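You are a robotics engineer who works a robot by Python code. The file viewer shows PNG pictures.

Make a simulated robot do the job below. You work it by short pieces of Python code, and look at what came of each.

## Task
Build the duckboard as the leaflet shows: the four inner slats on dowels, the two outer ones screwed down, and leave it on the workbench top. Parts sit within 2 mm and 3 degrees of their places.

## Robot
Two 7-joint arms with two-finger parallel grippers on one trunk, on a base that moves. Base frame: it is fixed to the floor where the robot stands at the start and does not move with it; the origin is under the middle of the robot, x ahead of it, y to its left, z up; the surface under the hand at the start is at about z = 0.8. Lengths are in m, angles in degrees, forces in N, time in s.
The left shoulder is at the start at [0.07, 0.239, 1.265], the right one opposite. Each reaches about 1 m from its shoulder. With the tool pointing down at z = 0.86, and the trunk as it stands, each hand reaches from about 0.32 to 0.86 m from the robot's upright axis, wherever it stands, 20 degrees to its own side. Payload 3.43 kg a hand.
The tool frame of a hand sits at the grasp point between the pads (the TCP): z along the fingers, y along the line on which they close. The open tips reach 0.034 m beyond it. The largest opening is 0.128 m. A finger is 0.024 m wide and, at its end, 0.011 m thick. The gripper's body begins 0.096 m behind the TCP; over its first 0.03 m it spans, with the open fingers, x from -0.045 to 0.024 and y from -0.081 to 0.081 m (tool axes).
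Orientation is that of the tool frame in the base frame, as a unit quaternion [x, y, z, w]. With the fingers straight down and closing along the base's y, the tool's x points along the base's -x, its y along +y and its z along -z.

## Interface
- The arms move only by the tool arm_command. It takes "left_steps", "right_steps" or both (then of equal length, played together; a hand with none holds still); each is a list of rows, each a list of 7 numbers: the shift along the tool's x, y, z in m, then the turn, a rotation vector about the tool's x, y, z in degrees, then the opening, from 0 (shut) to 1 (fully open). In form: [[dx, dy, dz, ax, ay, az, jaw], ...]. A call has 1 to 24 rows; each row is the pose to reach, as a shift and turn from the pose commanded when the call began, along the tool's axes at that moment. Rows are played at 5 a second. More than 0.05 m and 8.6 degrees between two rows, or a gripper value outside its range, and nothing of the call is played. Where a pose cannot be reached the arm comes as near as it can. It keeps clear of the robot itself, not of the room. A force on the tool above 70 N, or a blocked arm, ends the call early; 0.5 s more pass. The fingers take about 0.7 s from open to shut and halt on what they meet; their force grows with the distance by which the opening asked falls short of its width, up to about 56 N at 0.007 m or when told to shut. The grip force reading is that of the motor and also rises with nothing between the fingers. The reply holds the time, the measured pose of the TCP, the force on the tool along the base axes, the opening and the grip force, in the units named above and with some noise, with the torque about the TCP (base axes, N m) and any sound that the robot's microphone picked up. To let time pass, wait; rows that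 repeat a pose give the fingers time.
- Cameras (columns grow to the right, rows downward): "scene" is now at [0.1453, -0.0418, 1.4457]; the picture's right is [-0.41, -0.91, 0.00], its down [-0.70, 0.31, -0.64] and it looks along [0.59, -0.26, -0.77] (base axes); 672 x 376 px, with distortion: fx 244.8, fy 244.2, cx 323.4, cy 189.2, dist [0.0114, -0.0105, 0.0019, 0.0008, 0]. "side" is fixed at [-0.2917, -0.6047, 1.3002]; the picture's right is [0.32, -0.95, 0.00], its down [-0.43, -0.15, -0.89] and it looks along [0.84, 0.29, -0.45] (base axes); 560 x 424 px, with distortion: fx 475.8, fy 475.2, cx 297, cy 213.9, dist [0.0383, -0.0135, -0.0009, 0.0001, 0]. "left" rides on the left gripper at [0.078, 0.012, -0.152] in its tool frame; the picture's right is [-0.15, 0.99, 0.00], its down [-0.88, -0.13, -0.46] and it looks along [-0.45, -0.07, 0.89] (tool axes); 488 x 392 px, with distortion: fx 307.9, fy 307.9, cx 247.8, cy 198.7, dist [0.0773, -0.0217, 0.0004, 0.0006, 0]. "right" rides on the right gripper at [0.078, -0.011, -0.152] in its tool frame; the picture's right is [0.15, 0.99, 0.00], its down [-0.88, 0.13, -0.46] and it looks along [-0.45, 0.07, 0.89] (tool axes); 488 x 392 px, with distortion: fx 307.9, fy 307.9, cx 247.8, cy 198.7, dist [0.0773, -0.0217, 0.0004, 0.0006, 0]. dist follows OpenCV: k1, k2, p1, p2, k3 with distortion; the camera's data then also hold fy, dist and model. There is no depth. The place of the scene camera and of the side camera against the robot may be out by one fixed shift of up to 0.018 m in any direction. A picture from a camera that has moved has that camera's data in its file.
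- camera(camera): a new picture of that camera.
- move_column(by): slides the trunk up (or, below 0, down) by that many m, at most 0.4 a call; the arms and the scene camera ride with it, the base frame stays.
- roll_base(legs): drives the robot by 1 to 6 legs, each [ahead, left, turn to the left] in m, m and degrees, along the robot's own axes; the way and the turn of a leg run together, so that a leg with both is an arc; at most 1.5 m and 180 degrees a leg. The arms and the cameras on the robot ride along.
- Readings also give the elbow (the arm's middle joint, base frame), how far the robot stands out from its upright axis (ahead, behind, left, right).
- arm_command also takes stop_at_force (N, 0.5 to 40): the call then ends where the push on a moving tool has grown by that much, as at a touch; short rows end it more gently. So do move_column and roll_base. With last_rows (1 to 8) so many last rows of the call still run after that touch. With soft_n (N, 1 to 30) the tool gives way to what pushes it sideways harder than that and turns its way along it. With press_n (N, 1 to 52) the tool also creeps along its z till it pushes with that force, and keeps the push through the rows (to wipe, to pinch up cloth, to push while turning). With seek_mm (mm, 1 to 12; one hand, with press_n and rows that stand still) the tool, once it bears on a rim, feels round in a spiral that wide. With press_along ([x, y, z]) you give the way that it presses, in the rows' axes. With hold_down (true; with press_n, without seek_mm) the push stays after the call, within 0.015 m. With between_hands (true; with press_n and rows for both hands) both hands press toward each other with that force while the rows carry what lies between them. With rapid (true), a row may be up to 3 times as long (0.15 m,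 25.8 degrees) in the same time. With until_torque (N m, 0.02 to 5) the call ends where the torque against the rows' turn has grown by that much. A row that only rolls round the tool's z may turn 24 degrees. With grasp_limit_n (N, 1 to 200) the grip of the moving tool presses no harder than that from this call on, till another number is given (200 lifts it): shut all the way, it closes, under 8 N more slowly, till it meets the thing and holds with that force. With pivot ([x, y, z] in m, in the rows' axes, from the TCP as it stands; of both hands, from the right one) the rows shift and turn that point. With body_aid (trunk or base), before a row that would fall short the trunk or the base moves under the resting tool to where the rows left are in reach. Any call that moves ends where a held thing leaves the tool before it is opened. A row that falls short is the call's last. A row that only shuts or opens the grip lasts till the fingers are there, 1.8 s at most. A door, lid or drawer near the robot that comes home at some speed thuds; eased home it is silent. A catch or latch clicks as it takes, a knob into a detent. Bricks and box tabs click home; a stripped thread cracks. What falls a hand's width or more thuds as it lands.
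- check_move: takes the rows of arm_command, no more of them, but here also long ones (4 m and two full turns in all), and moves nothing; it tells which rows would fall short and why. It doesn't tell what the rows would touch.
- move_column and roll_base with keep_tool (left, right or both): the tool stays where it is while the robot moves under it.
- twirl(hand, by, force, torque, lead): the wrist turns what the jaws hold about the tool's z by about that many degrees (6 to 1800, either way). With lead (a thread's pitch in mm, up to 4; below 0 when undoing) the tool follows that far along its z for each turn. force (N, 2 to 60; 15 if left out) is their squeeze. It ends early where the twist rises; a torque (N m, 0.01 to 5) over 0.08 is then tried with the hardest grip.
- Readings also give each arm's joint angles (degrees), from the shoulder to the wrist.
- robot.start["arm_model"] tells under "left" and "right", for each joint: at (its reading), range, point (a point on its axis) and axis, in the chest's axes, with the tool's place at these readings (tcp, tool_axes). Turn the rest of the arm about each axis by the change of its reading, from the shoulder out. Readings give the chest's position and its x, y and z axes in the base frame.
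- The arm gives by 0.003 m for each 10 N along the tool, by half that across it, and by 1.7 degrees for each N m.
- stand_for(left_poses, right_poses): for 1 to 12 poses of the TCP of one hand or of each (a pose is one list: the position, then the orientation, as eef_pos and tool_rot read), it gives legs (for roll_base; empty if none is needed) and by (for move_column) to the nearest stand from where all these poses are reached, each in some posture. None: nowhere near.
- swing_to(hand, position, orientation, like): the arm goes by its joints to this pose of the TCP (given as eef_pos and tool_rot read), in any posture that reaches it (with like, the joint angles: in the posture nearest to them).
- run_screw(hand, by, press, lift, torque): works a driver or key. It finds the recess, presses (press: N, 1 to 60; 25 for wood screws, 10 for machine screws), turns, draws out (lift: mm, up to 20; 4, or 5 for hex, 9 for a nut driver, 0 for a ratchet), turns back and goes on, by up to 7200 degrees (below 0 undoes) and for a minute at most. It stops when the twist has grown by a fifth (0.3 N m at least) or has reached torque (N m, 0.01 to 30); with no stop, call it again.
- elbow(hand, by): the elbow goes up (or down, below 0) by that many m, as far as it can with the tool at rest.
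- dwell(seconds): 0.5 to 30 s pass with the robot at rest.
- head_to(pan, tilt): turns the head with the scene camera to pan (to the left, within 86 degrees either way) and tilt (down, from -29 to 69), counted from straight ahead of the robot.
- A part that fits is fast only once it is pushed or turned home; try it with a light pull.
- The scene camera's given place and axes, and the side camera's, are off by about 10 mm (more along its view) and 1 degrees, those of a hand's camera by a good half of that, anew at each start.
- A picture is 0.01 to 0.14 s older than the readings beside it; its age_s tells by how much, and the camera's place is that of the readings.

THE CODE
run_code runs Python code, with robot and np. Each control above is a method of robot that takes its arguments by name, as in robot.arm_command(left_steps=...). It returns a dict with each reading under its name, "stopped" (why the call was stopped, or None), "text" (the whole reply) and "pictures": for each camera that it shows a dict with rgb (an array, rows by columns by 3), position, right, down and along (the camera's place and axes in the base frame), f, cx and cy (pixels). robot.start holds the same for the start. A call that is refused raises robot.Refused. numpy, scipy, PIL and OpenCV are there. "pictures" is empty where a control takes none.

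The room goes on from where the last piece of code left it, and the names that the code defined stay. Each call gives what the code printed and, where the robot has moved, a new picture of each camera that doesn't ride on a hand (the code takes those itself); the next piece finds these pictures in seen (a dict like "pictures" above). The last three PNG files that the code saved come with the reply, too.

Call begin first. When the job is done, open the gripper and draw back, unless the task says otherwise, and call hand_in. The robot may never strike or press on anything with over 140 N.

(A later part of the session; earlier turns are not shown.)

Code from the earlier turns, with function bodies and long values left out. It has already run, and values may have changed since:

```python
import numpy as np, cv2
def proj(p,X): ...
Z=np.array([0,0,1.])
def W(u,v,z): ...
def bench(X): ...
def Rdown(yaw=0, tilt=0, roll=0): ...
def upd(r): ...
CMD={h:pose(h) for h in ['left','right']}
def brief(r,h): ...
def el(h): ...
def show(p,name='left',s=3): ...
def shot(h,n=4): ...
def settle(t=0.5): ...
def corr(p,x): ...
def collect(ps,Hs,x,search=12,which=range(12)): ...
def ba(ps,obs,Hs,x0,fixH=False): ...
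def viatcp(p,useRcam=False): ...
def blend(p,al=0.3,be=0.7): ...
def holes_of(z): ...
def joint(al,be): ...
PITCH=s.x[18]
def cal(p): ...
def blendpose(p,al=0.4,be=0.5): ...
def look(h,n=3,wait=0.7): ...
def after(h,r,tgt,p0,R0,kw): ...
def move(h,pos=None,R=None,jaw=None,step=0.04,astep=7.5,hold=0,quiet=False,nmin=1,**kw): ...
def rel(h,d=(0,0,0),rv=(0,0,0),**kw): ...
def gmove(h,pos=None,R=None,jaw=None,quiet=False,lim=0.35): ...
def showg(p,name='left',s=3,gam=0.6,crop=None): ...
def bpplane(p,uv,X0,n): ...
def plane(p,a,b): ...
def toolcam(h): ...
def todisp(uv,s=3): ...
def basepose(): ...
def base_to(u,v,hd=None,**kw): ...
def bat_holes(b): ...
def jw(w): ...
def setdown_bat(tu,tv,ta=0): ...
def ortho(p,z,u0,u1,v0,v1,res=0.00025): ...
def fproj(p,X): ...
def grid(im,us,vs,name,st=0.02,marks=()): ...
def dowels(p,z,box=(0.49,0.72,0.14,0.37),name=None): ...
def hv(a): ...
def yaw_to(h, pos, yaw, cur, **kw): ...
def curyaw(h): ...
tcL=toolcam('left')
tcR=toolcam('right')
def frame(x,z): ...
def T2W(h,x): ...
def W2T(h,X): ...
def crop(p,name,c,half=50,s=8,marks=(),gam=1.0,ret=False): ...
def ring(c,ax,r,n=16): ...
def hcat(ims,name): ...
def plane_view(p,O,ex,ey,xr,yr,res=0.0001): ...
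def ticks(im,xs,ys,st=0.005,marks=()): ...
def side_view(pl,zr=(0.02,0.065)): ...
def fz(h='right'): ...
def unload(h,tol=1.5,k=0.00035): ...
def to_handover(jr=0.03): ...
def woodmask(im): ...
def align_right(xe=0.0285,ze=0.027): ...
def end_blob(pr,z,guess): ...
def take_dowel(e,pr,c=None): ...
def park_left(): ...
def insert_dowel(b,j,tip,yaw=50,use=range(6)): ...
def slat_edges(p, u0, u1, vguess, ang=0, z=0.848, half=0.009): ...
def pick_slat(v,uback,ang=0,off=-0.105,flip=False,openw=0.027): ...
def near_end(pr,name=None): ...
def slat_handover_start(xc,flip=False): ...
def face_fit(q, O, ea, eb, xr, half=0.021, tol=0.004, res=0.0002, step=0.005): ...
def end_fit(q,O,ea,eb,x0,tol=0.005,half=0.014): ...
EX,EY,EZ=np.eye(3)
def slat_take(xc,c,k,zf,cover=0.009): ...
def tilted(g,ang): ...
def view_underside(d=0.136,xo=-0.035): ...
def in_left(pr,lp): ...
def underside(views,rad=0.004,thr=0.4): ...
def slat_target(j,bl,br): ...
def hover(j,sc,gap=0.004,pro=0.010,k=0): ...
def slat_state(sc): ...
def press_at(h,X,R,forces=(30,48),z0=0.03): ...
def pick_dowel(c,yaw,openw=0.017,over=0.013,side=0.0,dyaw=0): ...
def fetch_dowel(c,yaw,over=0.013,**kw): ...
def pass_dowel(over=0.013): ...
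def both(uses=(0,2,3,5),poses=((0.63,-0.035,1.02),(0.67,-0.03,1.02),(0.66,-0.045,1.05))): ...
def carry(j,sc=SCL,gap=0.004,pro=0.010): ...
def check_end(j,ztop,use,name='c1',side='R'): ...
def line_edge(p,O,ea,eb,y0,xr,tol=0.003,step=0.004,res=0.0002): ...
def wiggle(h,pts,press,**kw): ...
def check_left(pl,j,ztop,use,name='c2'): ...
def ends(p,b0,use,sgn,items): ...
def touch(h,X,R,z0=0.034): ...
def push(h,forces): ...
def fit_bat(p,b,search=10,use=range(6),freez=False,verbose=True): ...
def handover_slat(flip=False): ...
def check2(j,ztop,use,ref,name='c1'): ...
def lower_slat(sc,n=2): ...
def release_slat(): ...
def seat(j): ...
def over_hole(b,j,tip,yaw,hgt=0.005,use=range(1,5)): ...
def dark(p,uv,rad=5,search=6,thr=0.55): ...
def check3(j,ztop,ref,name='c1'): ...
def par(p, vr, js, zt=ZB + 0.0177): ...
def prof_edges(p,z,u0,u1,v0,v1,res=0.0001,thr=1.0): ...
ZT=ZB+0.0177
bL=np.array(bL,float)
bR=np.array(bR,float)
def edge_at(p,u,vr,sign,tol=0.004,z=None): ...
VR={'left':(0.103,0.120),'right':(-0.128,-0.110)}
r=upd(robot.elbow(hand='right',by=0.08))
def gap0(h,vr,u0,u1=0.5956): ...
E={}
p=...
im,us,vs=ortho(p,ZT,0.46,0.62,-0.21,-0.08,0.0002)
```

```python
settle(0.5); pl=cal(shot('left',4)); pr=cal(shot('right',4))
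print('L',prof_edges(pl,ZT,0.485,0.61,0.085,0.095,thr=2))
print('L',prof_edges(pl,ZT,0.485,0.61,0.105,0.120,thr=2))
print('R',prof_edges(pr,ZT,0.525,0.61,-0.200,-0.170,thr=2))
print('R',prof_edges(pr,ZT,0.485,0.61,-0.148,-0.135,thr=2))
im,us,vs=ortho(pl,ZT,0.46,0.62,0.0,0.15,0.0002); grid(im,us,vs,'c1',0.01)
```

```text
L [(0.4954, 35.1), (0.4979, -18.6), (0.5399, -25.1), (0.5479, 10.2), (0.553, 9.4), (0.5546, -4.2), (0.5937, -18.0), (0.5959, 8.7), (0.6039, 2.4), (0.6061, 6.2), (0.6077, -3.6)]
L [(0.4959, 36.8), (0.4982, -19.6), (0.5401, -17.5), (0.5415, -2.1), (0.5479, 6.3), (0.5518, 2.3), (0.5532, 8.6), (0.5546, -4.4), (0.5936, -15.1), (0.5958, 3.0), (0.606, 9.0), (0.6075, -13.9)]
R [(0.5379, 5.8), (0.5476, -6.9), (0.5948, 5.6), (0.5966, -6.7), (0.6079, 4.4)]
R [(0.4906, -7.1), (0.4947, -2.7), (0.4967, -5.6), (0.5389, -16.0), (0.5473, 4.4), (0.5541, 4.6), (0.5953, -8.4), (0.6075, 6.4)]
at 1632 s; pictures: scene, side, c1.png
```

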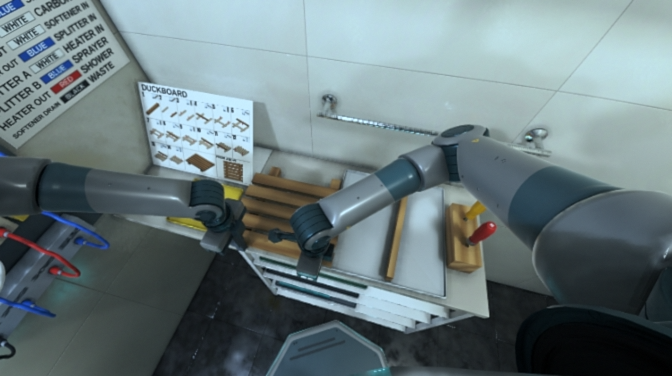

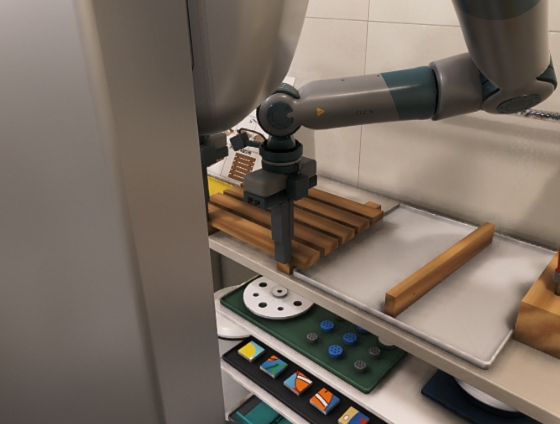

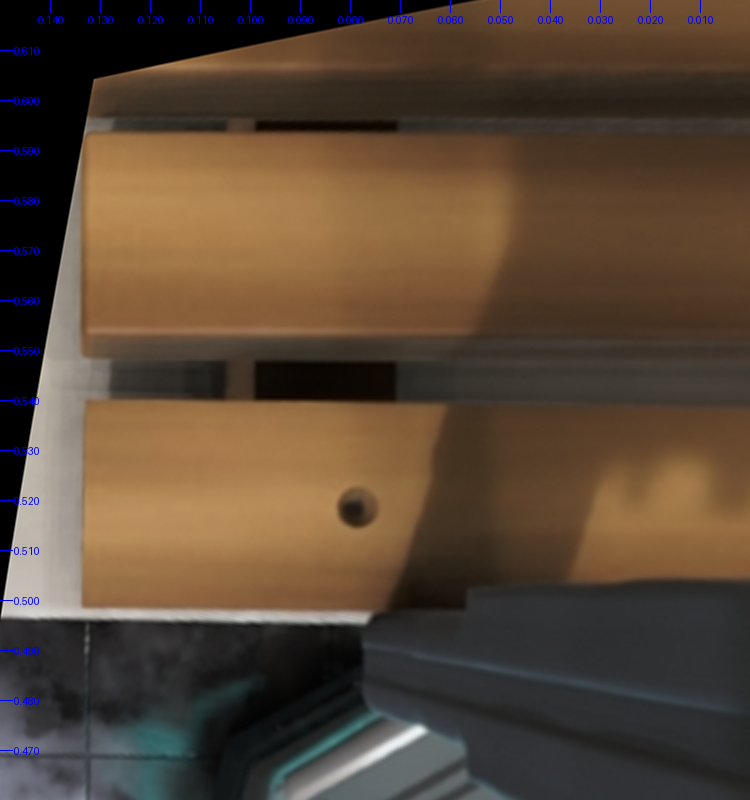

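```python
for i in range(3):
    rel('right',(0.0009,0,0),quiet=True,hold=1); settle(0.5); pr=cal(shot('right',3))
    a,_=edge_at(pr,0.540,(-0.148,-0.135),-1,0.005); b,_=edge_at(pr,0.5953,(-0.148,-0.135),-1,0.003); print('%.4f %.4f e %.4f'%(a,b,b-a-PITCH))
    if b-a-PITCH<0.0004: break
PUSH={h:CMD[h] for h in ('left','right')}
for h in ('left','right'):
    rel(h,(-0.004,0,0),quiet=True); rel(h,(0,0,0.035),quiet=True,step=0.02)
def cam_over(h,u,v,zt=0.90,yaw=-90,tilt=-10):
    R=Rdown(yaw,tilt); off=R.apply((tcL if h=='left' else tcR)['position']); t=W(u,v,0)-off; t[2]=zt
    assert gmove(h,t,R,quiet=True); p=look(h,4); print(h,'camera at',bench(p['position']).round(4)); return p
def endview(h,u,name=None):
    v=0.079 if h=='left' else -0.150
    p=cam_over(h,u,v+(0.02 if h=='left' else 0.0))
    return p
pl=endview('left',0.548); pr=endview('right',0.548)
print('L',prof_edges(pl,ZT,0.485,0.61,0.070,0.090,thr=3))
print('L',prof_edges(pl,ZT,0.485,0.61,0.105,0.120,thr=3))
print('R',prof_edges(pr,ZT,0.485,0.61,-0.160,-0.140,thr=3))
print('R',prof_edges(pr,ZT,0.485,0.61,-0.125,-0.110,thr=3))
im,us,vs=ortho(pl,ZT,0.48,0.62,0.04,0.15,0.0002); I1=grid(im,us,vs,None,0.01)
im,us,vs=ortho(pr,ZT,0.48,0.62,-0.22,-0.11,0.0002); I2=grid(im,us,vs,None,0.01); hcat([I1,I2],'c1'); el('right')
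```

```text
0.5405 0.5955 e 0.0014
0.5405 0.5955 e 0.0014
0.5411 0.5955 e 0.0008
left camera at [0.5472 0.0993 1.048 ]
right camera at [ 0.5493 -0.1513  1.0664]
L [(0.4978, 10.4), (0.5153, -5.3), (0.521, 3.7), (0.5403, -18.7), (0.5526, 18.4), (0.5554, -3.1), (0.5948, -13.9), (0.6021, 9.3), (0.6069, 12.5), (0.6086, -5.5)]
L [(0.5402, -12.0), (0.5527, 11.3), (0.5542, 5.0), (0.5554, -4.2), (0.5944, -11.1), (0.6023, 4.4), (0.6071, 10.5), (0.6086, -5.1)]
R [(0.5162, -3.2), (0.5219, 3.8), (0.5415, -17.9), (0.5536, 13.3), (0.5963, -8.0), (0.6039, 6.2), (0.6083, 6.3)]
R [(0.4979, -5.5), (0.5413, -16.7), (0.5537, 14.2), (0.5561, -3.5), (0.6038, 3.6), (0.6085, 4.5)]
  elbow [ 0.7097 -0.5379  1.2083] [59.9, 39.8, -101.6, 126.8, -133.2, 72.5, 33.8]
at 1642 s; pictures: scene, side, c1.png
```

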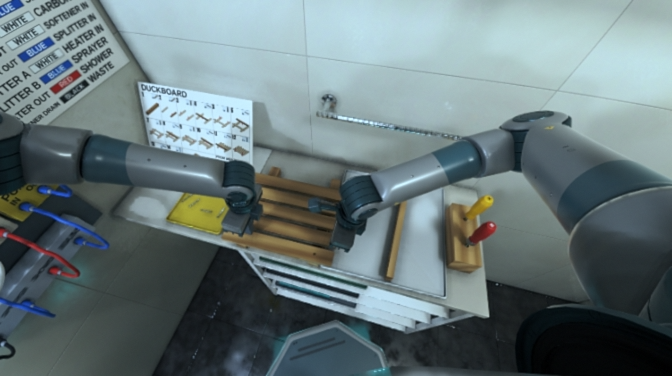

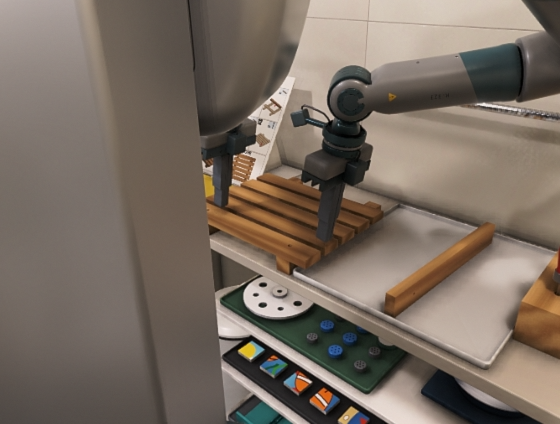

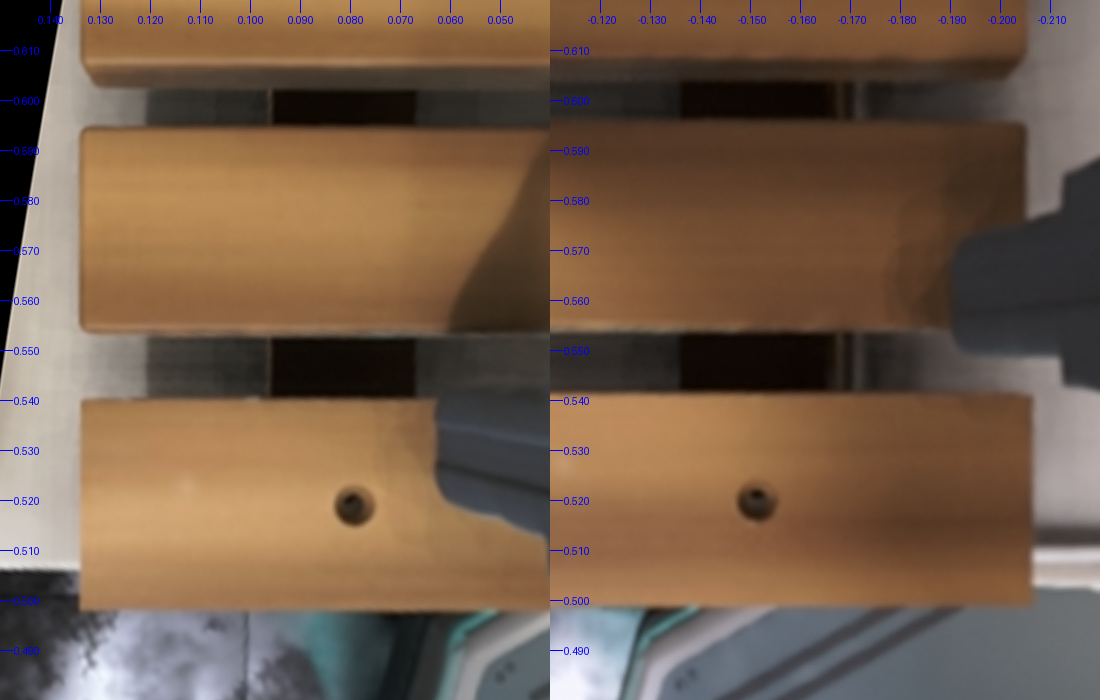

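```python
def e_push(h):
    settle(0.5); p=cal(shot(h,3)); vr=(0.083,0.095) if h=='left' else (-0.148,-0.135)
    a,_=edge_at(p,0.541,vr,-1,0.005); b,_=edge_at(p,0.5945,vr,-1,0.003); return b-a-PITCH
for h in ('left','right'):
    t,R=PUSH[h]; gmove(h,t+W(-0.004,0,0.03),R,quiet=True); move(h,t+W(-0.004,0,0),R,step=0.01,quiet=True)
for h in ('left','right'):
    e0=e_push(h); print(h,'start %.4f'%e0); t,R=PUSH[h]; move(h,t+W(-0.0005,0,0),R,quiet=True,step=0.001)
    need=0.0013 if h=='left' else 0.0014
    for i in range(9):
        e=e_push(h); print('  %.4f moved %.4f'%(bench(CMD[h][0]-t)[0],e0-e))
        if e0-e>need-0.0003: break
        rel(h,(0.0004,0,0),quiet=True,hold=1)
    PUSH[h]=CMD[h]
for h in ('left','right'):
    rel(h,(-0.004,0,0),quiet=True); rel(h,(0,0,0.035),quiet=True,step=0.02)
```

```text
left start 0.0004
  -0.0005 moved -0.0003
  -0.0001 moved 0.0000
  0.0003 moved 0.0001
  0.0007 moved 0.0001
  0.0011 moved 0.0010
  0.0015 moved 0.0019
right start 0.0003
  -0.0005 moved -0.0002
  -0.0001 moved -0.0003
  0.0003 moved 0.0002
  0.0007 moved 0.0002
  0.0011 moved 0.0002
  0.0015 moved 0.0007
  0.0019 moved 0.0014
at 1668 s; pictures: scene, side
```

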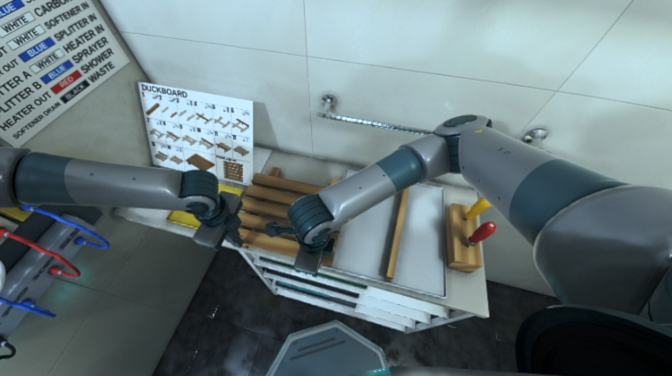

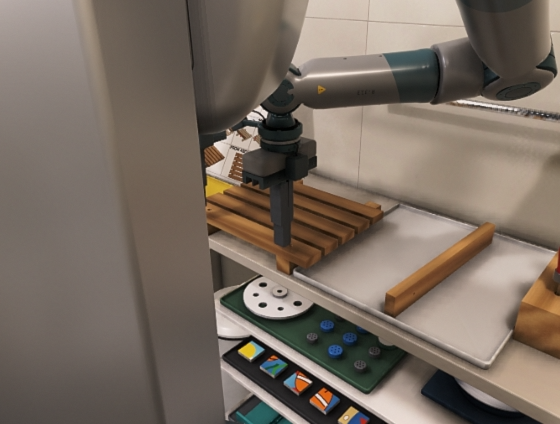

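```python
def edge_v(p,v,ur,sign,tol=0.004,z=None):
    im,us,vs=ortho(p,ZT if z is None else z,ur[0],ur[1],v-tol-0.002,v+tol+0.002,0.0001); g=cv2.GaussianBlur(im.astype(np.float32),(0,0),3).mean(0).sum(1); d=-np.gradient(g)*sign
    w=np.abs(vs-v)<tol; k=np.where(w)[0][d[w].argmax()]; return vs[k],d[k]
pl=endview('left',0.548)
def dvL(p): 
    a,_=edge_v(p,0.134,(0.510,0.536),1); b,_=edge_v(p,0.134,(0.560,0.588),1); return a-b
gmove('right',W(0.521,-0.224,0.905),Rdown(-90,0),quiet=True); look('right',n=1)
move('right',W(0.521,-0.224,0.875),Rdown(-90,0),step=0.003,stop_at_force=3)
d0=dvL(cal(shot('left',4))); print('start',d0)
for i in range(14):
    rel('right',(0,0.001 if i<3 else 0.0004,0),quiet=True,hold=1); settle(0.5); d=dvL(cal(shot('left',4))); print('%.4f moved %.4f'%(bench(CMD['right'][0])[1],d-d0))
    if d-d0>0.00045: break
rel('right',(0,-0.004,0),quiet=True); rel('right',(0,0,0.035),quiet=True,step=0.02)
def both_top(u=0.548):
    pl=endview('left',u); pr=endview('right',u)
    print('L',prof_edges(pl,ZT,u-0.063,u+0.062,0.070,0.090,thr=3))
    print('R',prof_edges(pr,ZT,u-0.063,u+0.062,-0.160,-0.140,thr=3))
    im,us,vs=ortho(pl,ZT,u-0.07,u+0.07,0.04,0.15,0.0002); I1=grid(im,us,vs,None,0.01)
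    im,us,vs=ortho(pr,ZT,u-0.07,u+0.07,-0.22,-0.11,0.0002); I2=grid(im,us,vs,None,0.01); hcat([I1,I2],'c1'); return pl,pr
pl,pr=both_top()
```

```text
left camera at [0.5487 0.0981 1.049 ]
t=1673.9 right uvz=[ 0.5192 -0.2244  0.8742] F=[-0.7  0.7 -1. ] T=[-0.01  0.    0.  ] w=0.0000 g=38.9 stop=None
start -0.00039999999999995595
-0.2230 moved 0.0001
-0.2220 moved 0.0000
-0.2210 moved 0.0000
-0.2206 moved 0.0000
-0.2202 moved 0.0000
-0.2198 moved 0.0000
-0.2194 moved 0.0000
-0.2190 moved 0.0000
-0.2186 moved 0.0000
-0.2182 moved 0.0001
-0.2178 moved 0.0001
-0.2174 moved 0.0007
left camera at [0.5475 0.0996 1.0474]
right camera at [ 0.5454 -0.151   1.0658]
L [(0.4999, 11.9), (0.5171, -5.4), (0.5421, -18.7), (0.5525, 13.9), (0.555, -3.6), (0.5942, -14.3), (0.6017, 6.7), (0.6064, 13.5), (0.6081, -4.0)]
R [(0.5006, 7.1), (0.518, -3.3), (0.523, 3.1), (0.5432, -19.0), (0.5535, 11.1), (0.5962, -8.2), (0.6035, 5.9), (0.6082, 6.8)]
at 1691 s; pictures: scene, side, c1.png
```

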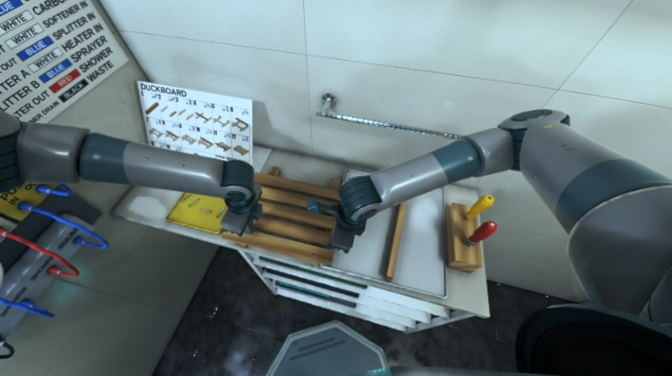

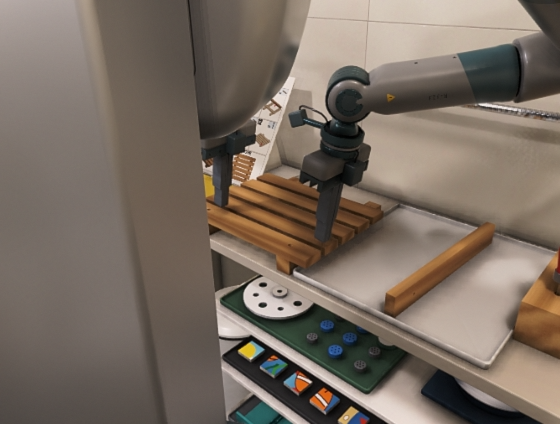

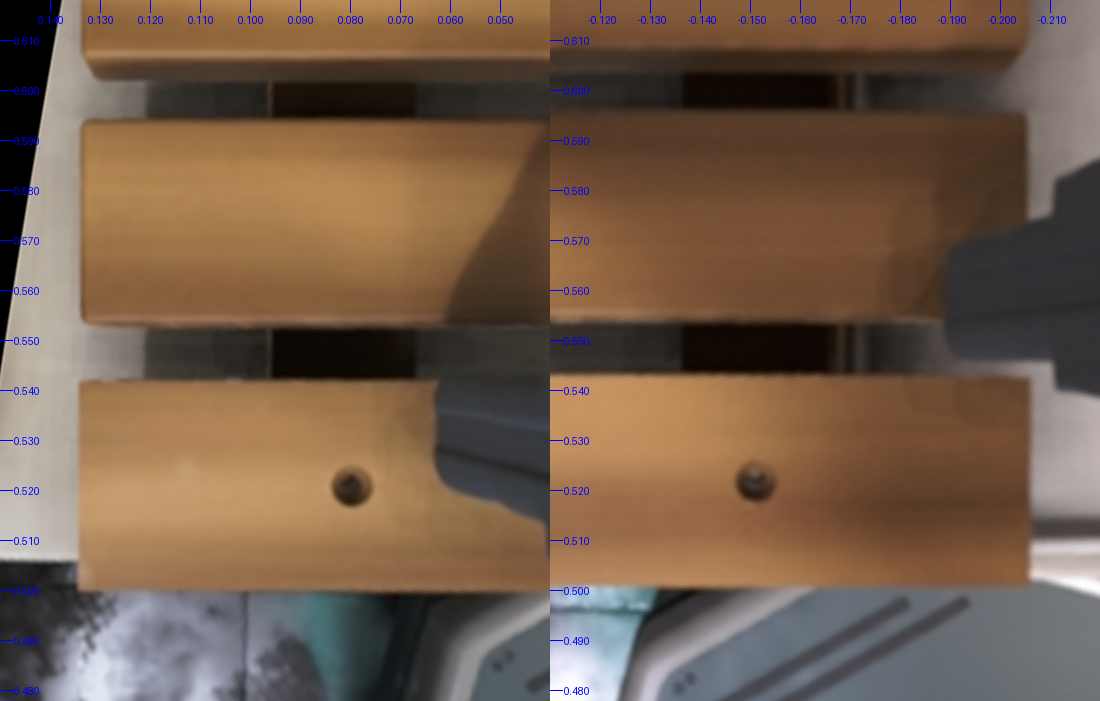

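```python
def through(h,u,v,zt=0.892,n=8):
    p=cam_over(h,u,v,zt=zt); p=look(h,n,wait=0)
    im,us,vs=ortho(p,ZT,u-0.007,u+0.007,v-0.007,v+0.007,0.00003); im=(255*(im/255.)**0.55).astype(np.uint8)
    c=bench(p['position']); return p,grid(im,us,vs,None,0.002,[c])
pl,I1=through('left',0.521,0.0797); pr,I2=through('right',0.5219,-0.151)
hcat([I1,I2],'c1')
```

```text
left camera at [0.5206 0.0796 1.0426]
right camera at [ 0.5215 -0.1502  1.0577]
at 1694 s; pictures: scene, side, c1.png
```

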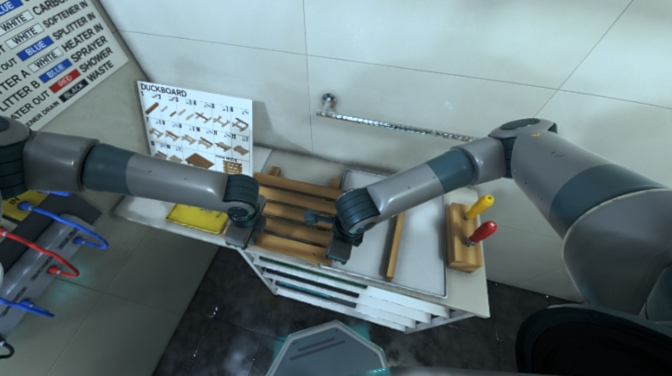

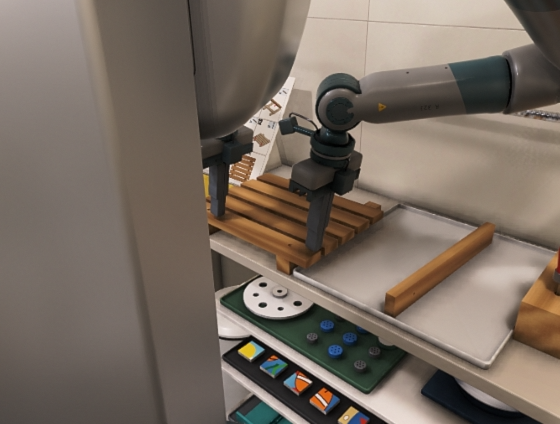

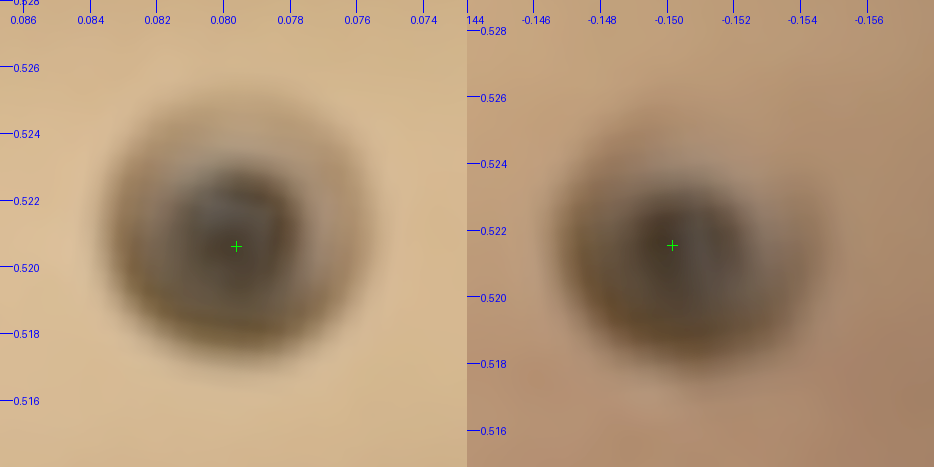

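```python
gmove('right',W(0.60,-0.30,0.97),Rdown(-90,0),quiet=True)
yaw_to('right',W(0.62,-0.33,0.99),0,curyaw('right'))
gmove('left',W(0.55,0.10,0.95),Rdown(-90,0),quiet=True)
yaw_to('left',W(0.61,0.25,0.93),0,curyaw('left'),jaw=jw(0.08))
pl=look('left',4)
im,us,vs=ortho(pl,0.808,0.51,0.70,0.16,0.37,0.0002); grid(im,us,vs,'c1',0.01)
```

```text
t=1699.3 right uvz=[ 0.6219 -0.3295  0.9901] F=[ 0.2 -0.2  0.5] T=[-0.01  0.05  0.  ] w=0.0000 g=38.3 stop=None
  elbow [ 0.7231 -0.6316  1.3411] [83.5, 55.8, -114.2, 136.0, -114.9, 72.7, -65.1]
t=1706.4 left uvz=[0.6115 0.2503 0.9306] F=[ 0.4 -0.5  0.9] T=[ 0.01 -0.05 -0.02] w=0.0800 g=0.1 stop=None
  elbow [0.3109 0.3032 1.3249] [81.4, 31.7, -112.3, 76.9, 88.1, -62.1, 17.3]
at 1707 s; pictures: scene, side, c1.png
```

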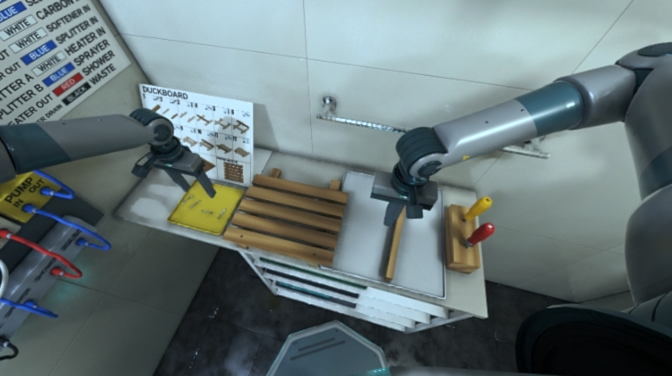

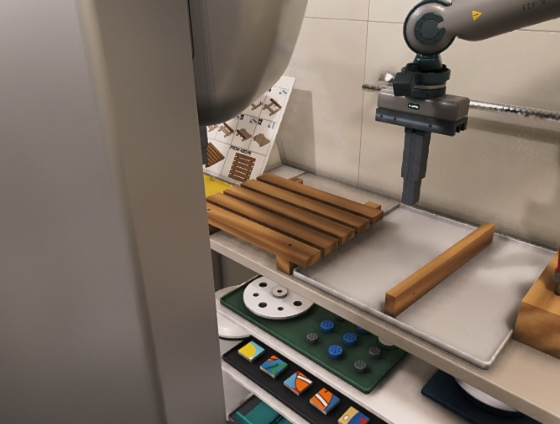

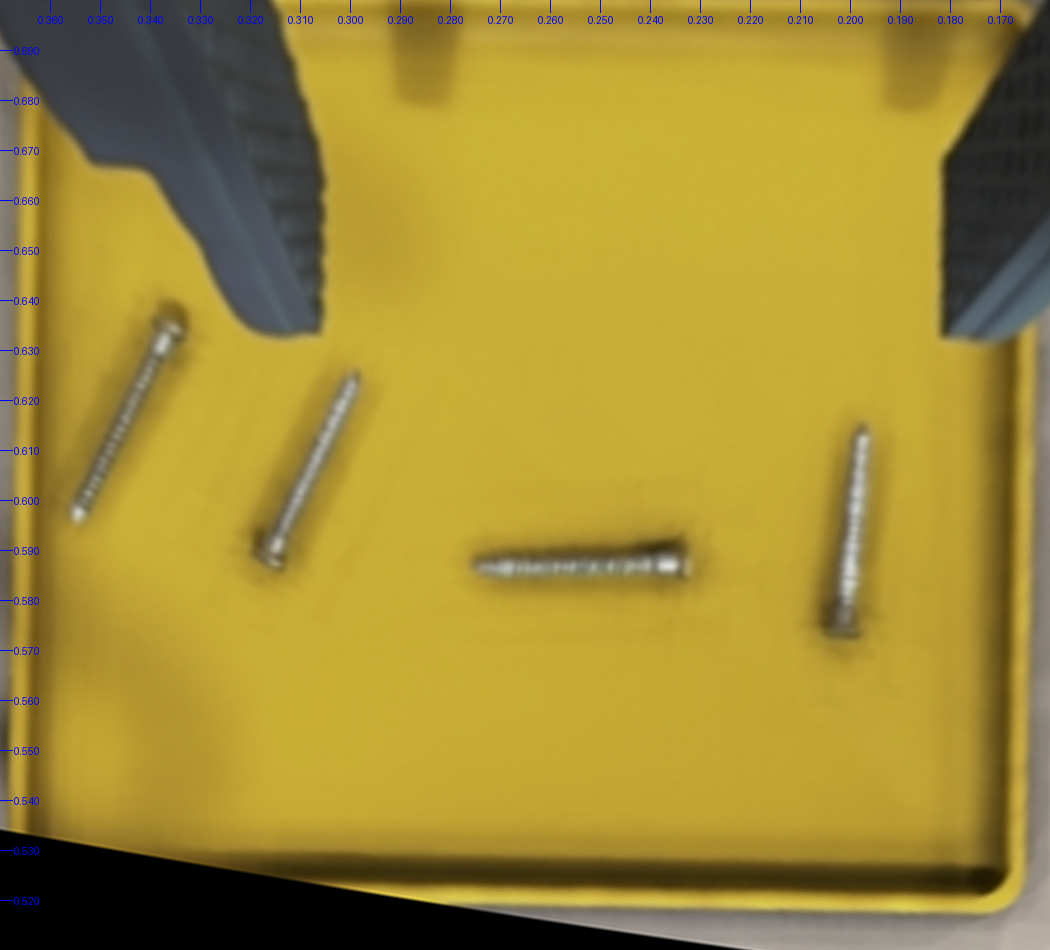

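```python
def screw_fit(p,head,tip,z=0.808,name='c1'):
    head=np.array(head); tip=np.array(tip); a=(tip-head)/np.linalg.norm(tip-head); ang=np.degrees(np.arctan2(a[1],a[0]))
    O=W(head[0],head[1],z); ea=hv(ang); eb=hv(ang+90)
    im,xs,ys=plane_view(p,O,eb,ea,(-0.012,0.012),(-0.008,0.052),0.0001)
    f=cv2.GaussianBlur(im.astype(np.float32),(0,0),2); bg=np.median(f.reshape(-1,3),0)
    # metal: colour far from the tray's hue
    n=f/np.linalg.norm(f,axis=2,keepdims=True); d=np.linalg.norm(n-bg/np.linalg.norm(bg),axis=2); d=np.clip(d-0.04,0,None)
    rows=np.where((ys>0.006)&(ys<0.038))[0]; cen=(d[rows]*xs).sum(1)/d[rows].sum(1); k,c=np.polyfit(ys[rows],cen,1)
    dd=np.abs(f-bg).sum(2); prof=np.array([dd[i][np.abs(xs-(c+k*ys[i]))<0.0012].mean() for i in range(len(ys))])
    pm=np.array([d[i][np.abs(xs-(c+k*ys[i]))<0.0012].mean() for i in range(len(ys))]); on=ys[pm>0.3*np.median(pm[rows])]
    y0,y1=on.min(),on.max(); H=bench(O+ea*y0+eb*(c+k*y0))[:2]; T=bench(O+ea*y1+eb*(c+k*y1))[:2]
    print('head',H.round(4),'tip',T.round(4),'len %.4f ang %.1f'%(y1-y0,ang+np.degrees(k)))
    I=ticks(im,xs,ys,0.005,marks=[(c+k*y0,y0),(c+k*y1,y1),(c+k*0.02,0.02)])
    if name: I.rotate(90,expand=True).save(name+'.png')
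    return H,T
def over_screw(head,tip):
    head=np.array(head); tip=np.array(tip); d=tip-head; yaw=np.degrees(np.arctan2(d[1],d[0])); cy=curyaw('left')
    if yaw<-100: yaw+=360
    if abs(yaw-cy)>30: yaw_to('left',W(0.61,0.25,0.95),yaw,cy,jaw=jw(0.045))
    assert gmove('left',W(*(head+0.85*d),0.880),Rdown(yaw,0),jaw=jw(0.045),quiet=True)
    p=look('left',4); H,T=screw_fit(p,head,tip); return H,T,p
H,T,pl=over_screw((0.5725,0.2018),(0.615,0.1975)); show(pl,'c2',2)
```

```text
head [0.5736 0.2016] tip [0.6147 0.197 ] len 0.0414 ang -6.4
at 1710 s; pictures: scene, side, c1.png, c2.png
```

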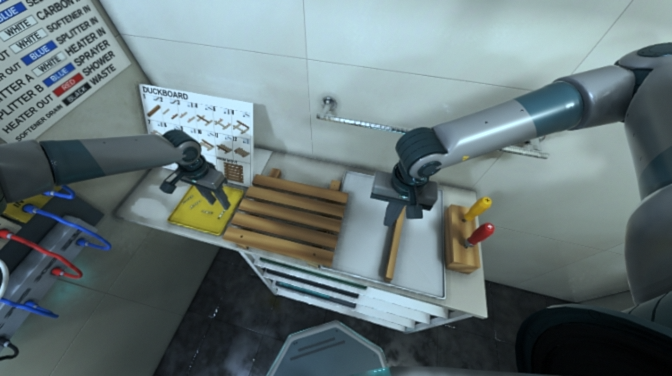

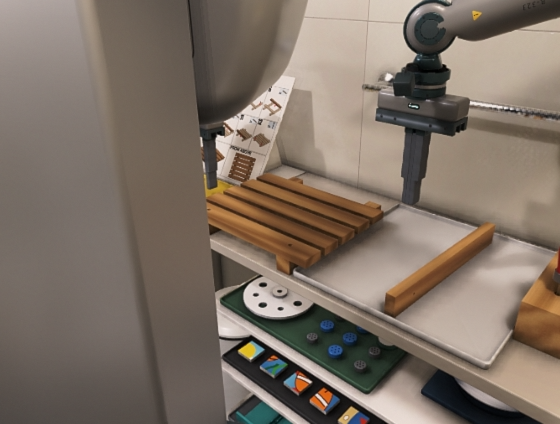

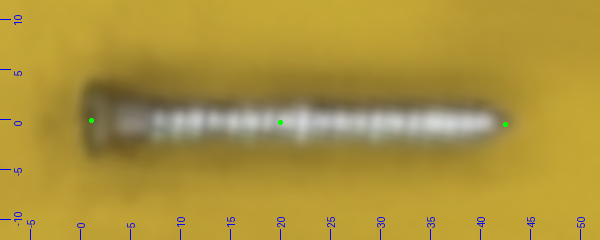

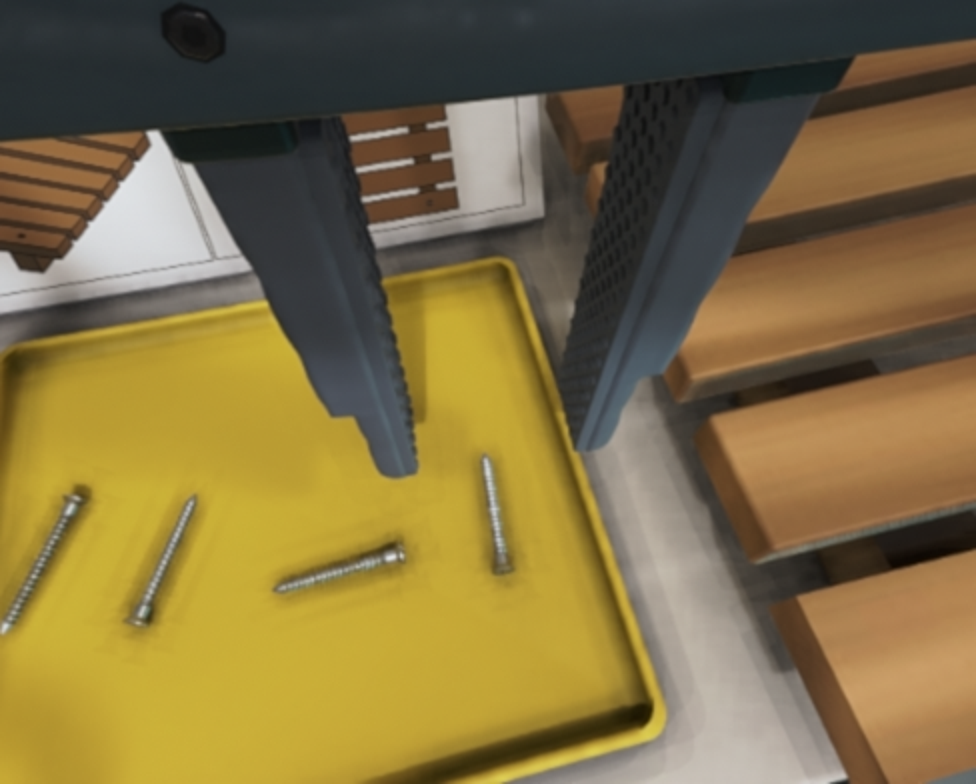

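```python
def pick_screw(H,T,out=0.027,openw=0.014,force=30):
    d=(T-H)/np.linalg.norm(T-H); yaw=np.degrees(np.arctan2(d[1],d[0])); g=W(*(T-d*(0.0425-out)),0)+hv(yaw+90)*(-0.0006)
    move('left',g+Z*0.853,Rdown(yaw,0),jaw=jw(openw),hold=1,quiet=True,step=0.015)
    r=move('left',g+Z*0.835,step=0.0015,stop_at_force=2.5,quiet=True); z=bench(CMD['left'][0])[2]; print('touch at',round(z,4),fz('left'))
    if z>0.8425: print('stopped high'); return False
    r=move('left',jaw=0,hold=4,grasp_limit_n=force)
    r=rel('left',(0,0,0.04),step=0.01); return 0.001<r['left_width']<0.005
print(pick_screw(H,T))
pl=look('left',4); q=dict(tcL,rgb=pl['rgb'])
im,xs,ys=plane_view(q,EZ*0.030,EY,EX,(-0.02,0.02),(-0.02,0.04)); hcat([ticks(im,xs,ys),crop(pl,None,proj(tcL,[0.012,0,0.03]),45,7,ret=True)[0]],'c1')
```

```text
touch at 0.8398 (array([ 0.1, -0.1,  0.8]), array([-0.02,  0.02, -0.03]))
t=1714.9 left uvz=[0.5984 0.1991 0.84  ] F=[-0.3 -0.1  1. ] T=[ 0.01 -0.03 -0.03] w=0.0028 g=30.1 stop=None
t=1716.4 left uvz=[0.5989 0.1999 0.8795] F=[ 0.3  0.5 -0.1] T=[0.03 0.02 0.  ] w=0.0028 g=29.3 stop=None
True
at 1717 s; pictures: scene, side, c1.png
```

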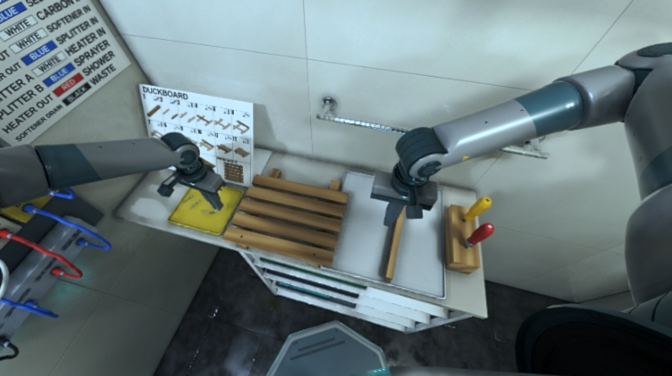

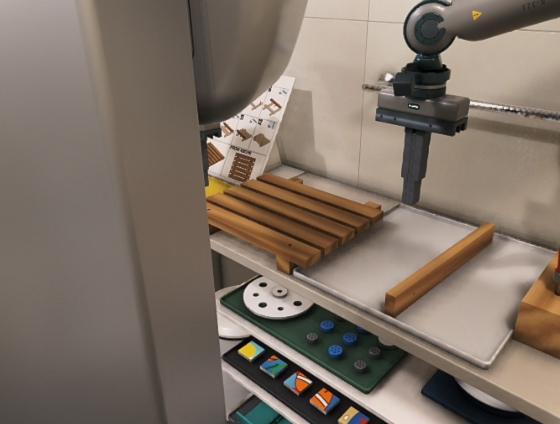

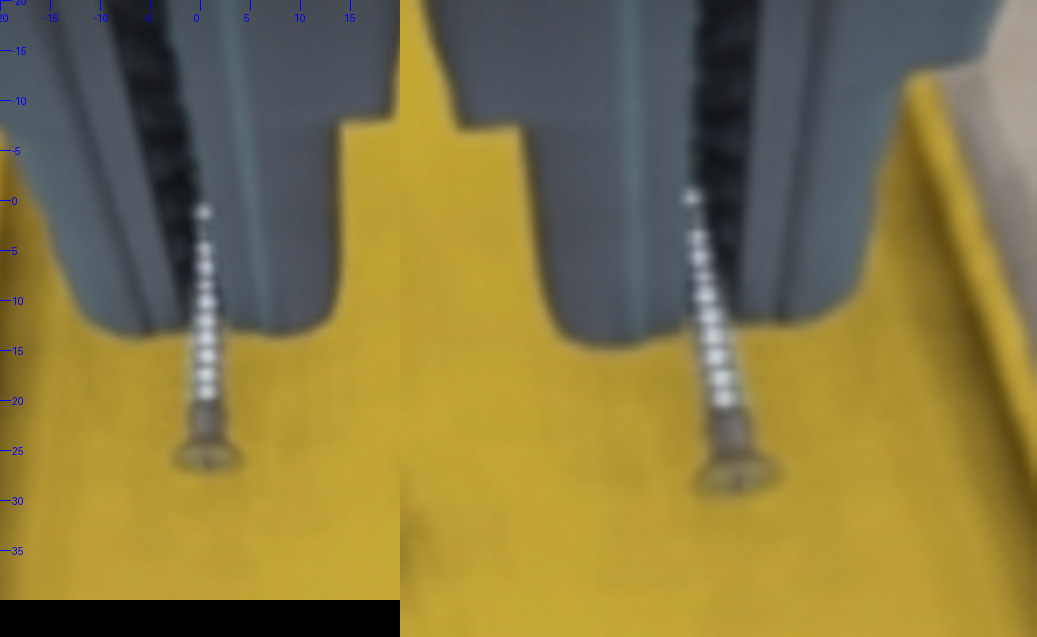

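```python
to_handover()
e,im,xs,ys,pl,pr=align_right(0.0262,0.030)
I0=ticks(im,xs,ys); im2,xs2,ys2=side_view(pl,(0.02,0.075))
hcat([I0,ticks(im2,xs2,ys2),crop(pr,None,proj(tcR,e),40,7,[proj(tcR,e)],ret=True)[0]],'c1'); print(W2T('right',pl['position']))
```

```text
t=1726.7 left uvz=[0.602  0.1499 0.9589] F=[-0.5  0.6  0.4] T=[-0.01  0.   -0.05] w=0.0028 g=29.3 stop=None
  elbow [0.322  0.2975 1.3225] [80.6, 30.3, -106.6, 91.9, 80.3, -69.2, 149.5]
t=1729.8 left uvz=[ 0.6067 -0.0517  0.9692] F=[ 0.1  0.  -0.1] T=[0.03 0.02 0.01] w=0.0028 g=29.3 stop=None
  elbow [0.2573 0.2975 1.2121] [60.1, 35.0, -90.8, 101.0, 96.8, -35.5, 133.0]
predicted end [ 0.002  -0.0003  0.0374]
[ 0.017   0.167  -0.0118]
at 1733 s; pictures: scene, side, c1.png
```

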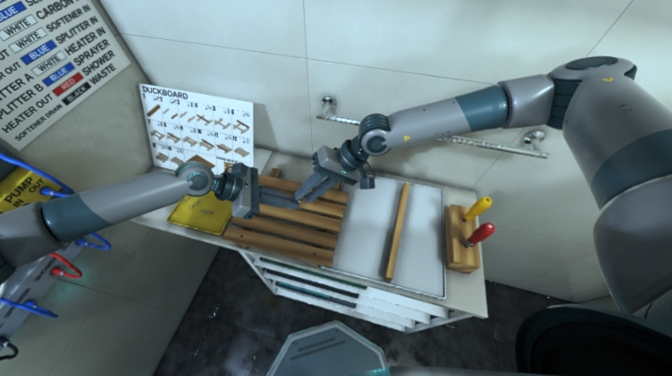

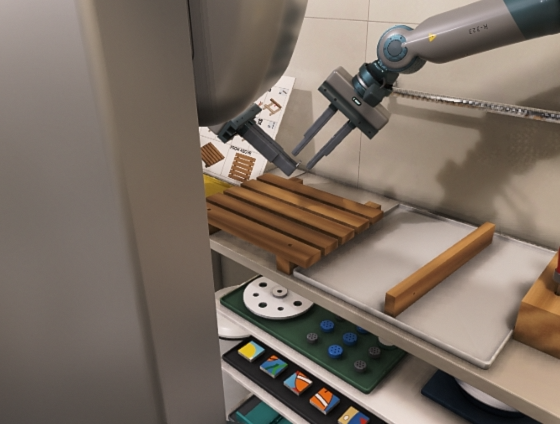

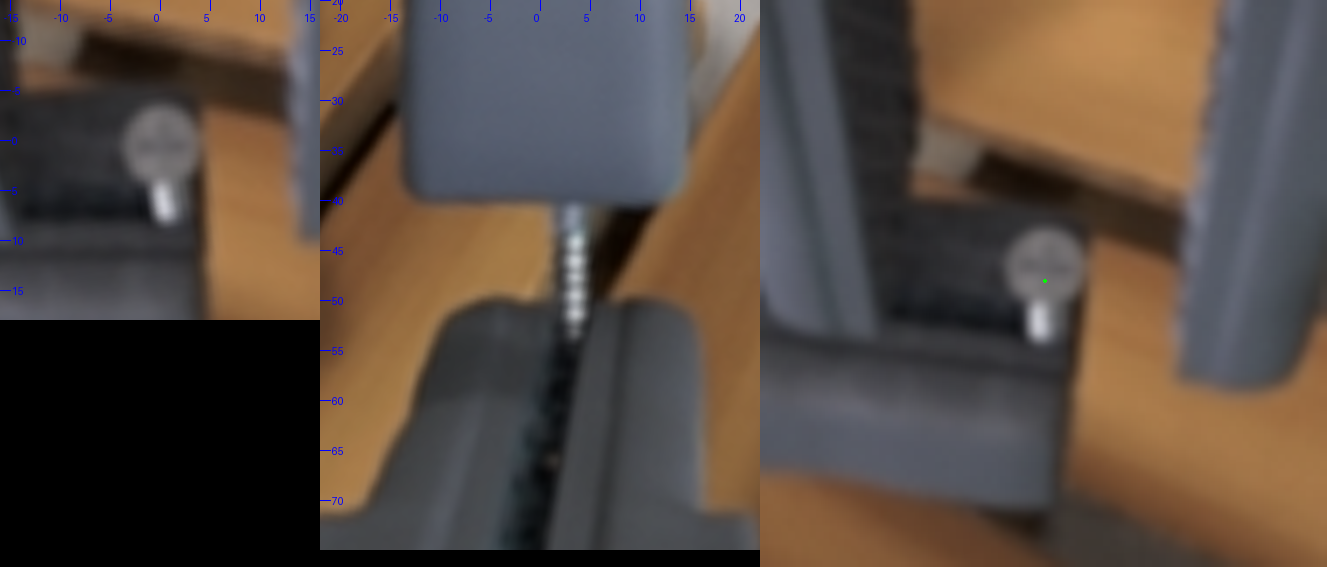

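```python
def screw_views(name='c1'):
    pl=look('left'); pr=look('right',wait=0)
    im,xs,ys=side_view(pl,(0.02,0.08)); q=dict(tcR,rgb=pr['rgb'])
    im2,xs2,ys2=plane_view(q,np.zeros(3),-EY,EZ,(-0.014,0.014),(0.01,0.08))
    hcat([ticks(im,xs,ys),ticks(im2,xs2,ys2)],name); print('left cam in right tool',W2T('right',pl['position'])); return pl,pr
def take_screw(x,y,z,cover=0.007,force=30):
    move('right',T2W('right',[x,y,z-0.034+cover]),step=0.004,quiet=True,jaw=jw(0.02))
    r=move('right',jaw=0,hold=4,grasp_limit_n=force); brief(r,'left'); assert 0.003<r['right_width']<0.009
    move('left',jaw=jw(0.02),hold=2,quiet=True)
    r=move('left',T2W('left',[-0.012,0,-0.035]),step=0.015,quiet=True); print(r['right_width'])
    return screw_views()
pl,pr=take_screw(0.0014,-0.0002,0.0358)
```

```text
t=1735.6 right uvz=[ 0.6313 -0.1044  0.9925] F=[-0.6 -0.1 -0.7] T=[ 0.01 -0.03  0.  ] w=0.0064 g=48.4 stop=None
t=1735.6 left uvz=[ 0.6068 -0.0518  0.9692] F=[ 0.5 -0.7  0.3] T=[-0.03  0.02  0.01] w=0.0028 g=29.7 stop=None
0.0064
left cam in right tool [ 0.0154  0.2034 -0.0084]
at 1738 s; pictures: scene, side, c1.png
```

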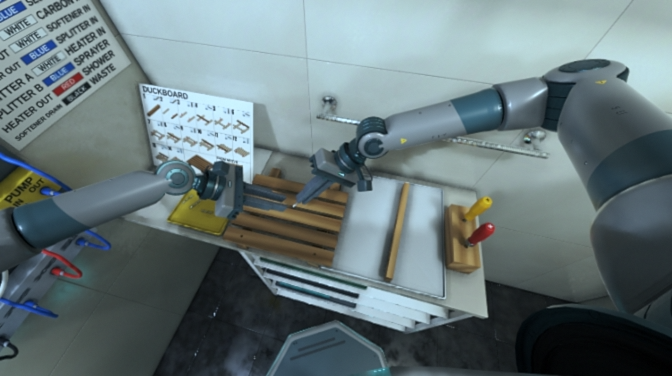

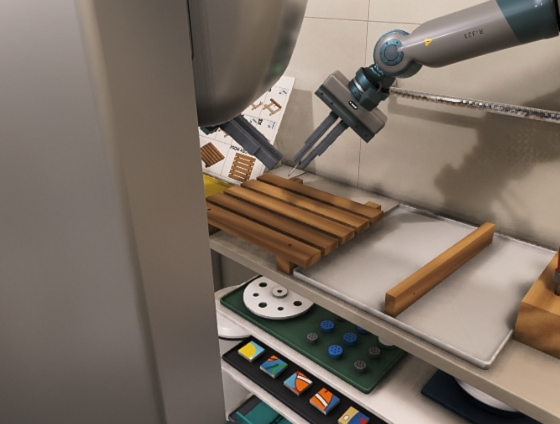

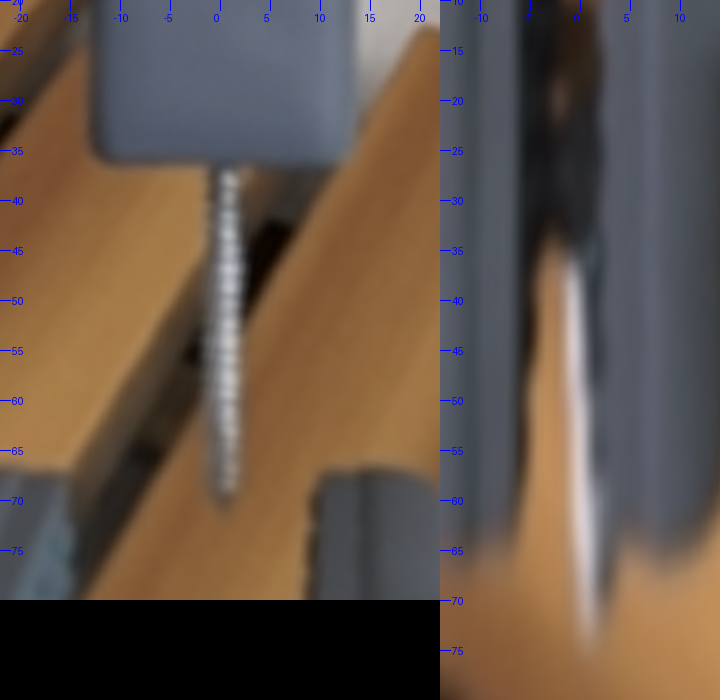

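```python
TIP=np.array([0.0003,-0.0008,0.0713])
gmove('left',W(0.60,0.12,1.0),Rdown(100,0),jaw=jw(0.04),quiet=True)
gmove('left',W(0.58,0.28,0.98),Rdown(60,0),quiet=True)
hole=W(0.5219,-0.151,ZT); R=Rdown(0,0)
gmove('right',W(0.58,-0.14,0.99),R,quiet=True)
gmove('right',hole+Z*0.025+W(0.012,0,0)-R.apply(TIP),R)
pr=look('right',4)
def hole_fit(p,h,rad=0.0041,search=0.004):
    # centre of the countersink on the plane of the slat top
    im,xs,ys=plane_view(p,h,hv(0),hv(90),(-0.012,0.012),(-0.012,0.012),0.0001)
    f=cv2.GaussianBlur(im.astype(np.float32),(0,0),2); gx=np.gradient(f,axis=1); gy=np.gradient(f,axis=0)
    th=np.linspace(0,2*np.pi,48,endpoint=False); best=None; n=int(search/0.0001)
    for r in (rad-0.0002,rad,rad+0.0002):
        dx=np.round(np.cos(th)*r/0.0001).astype(int); dy=np.round(np.sin(th)*r/0.0001).astype(int)
        S=np.zeros((2*n+1,2*n+1))
        for a,b,t in zip(dx,dy,th):
            g=(gx*np.cos(t)+gy*np.sin(t)).sum(2)[120-n+b:121+n+b,120-n+a:121+n+a]; S+=np.sign(g)*np.sqrt(np.abs(g))
        i,j=np.unravel_index(S.argmax(),S.shape)
        if best is None or S[i,j]>best[0]: best=(S[i,j],(j-n)*0.0001,(i-n)*0.0001,r)
    c=h+hv(0)*best[1]+hv(90)*best[2]; print('hole',bench(c).round(4),'r',best[3]); return c
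hc=hole_fit(pr,hole); t,Rr=CMD['right']
crop(pr,'c1',proj(pr,hc),40,10,list(proj(pr,ring(hc,Z,0.0041)))+[proj(tcR,TIP)])
```

```text
t=1748.7 right uvz=[ 0.5339 -0.1493  0.9475] F=[0.9 0.3 0.1] T=[ 0.01 -0.03 -0.03] w=0.0064 g=48.3 stop=None
  elbow [ 0.7365 -0.4021  1.2864] [75.5, 23.6, -111.6, 122.5, -117.2, 75.4, -44.8]
hole [ 0.5218 -0.1502  0.85  ] r 0.0039000000000000003
at 1749 s; pictures: scene, side, c1.png
```

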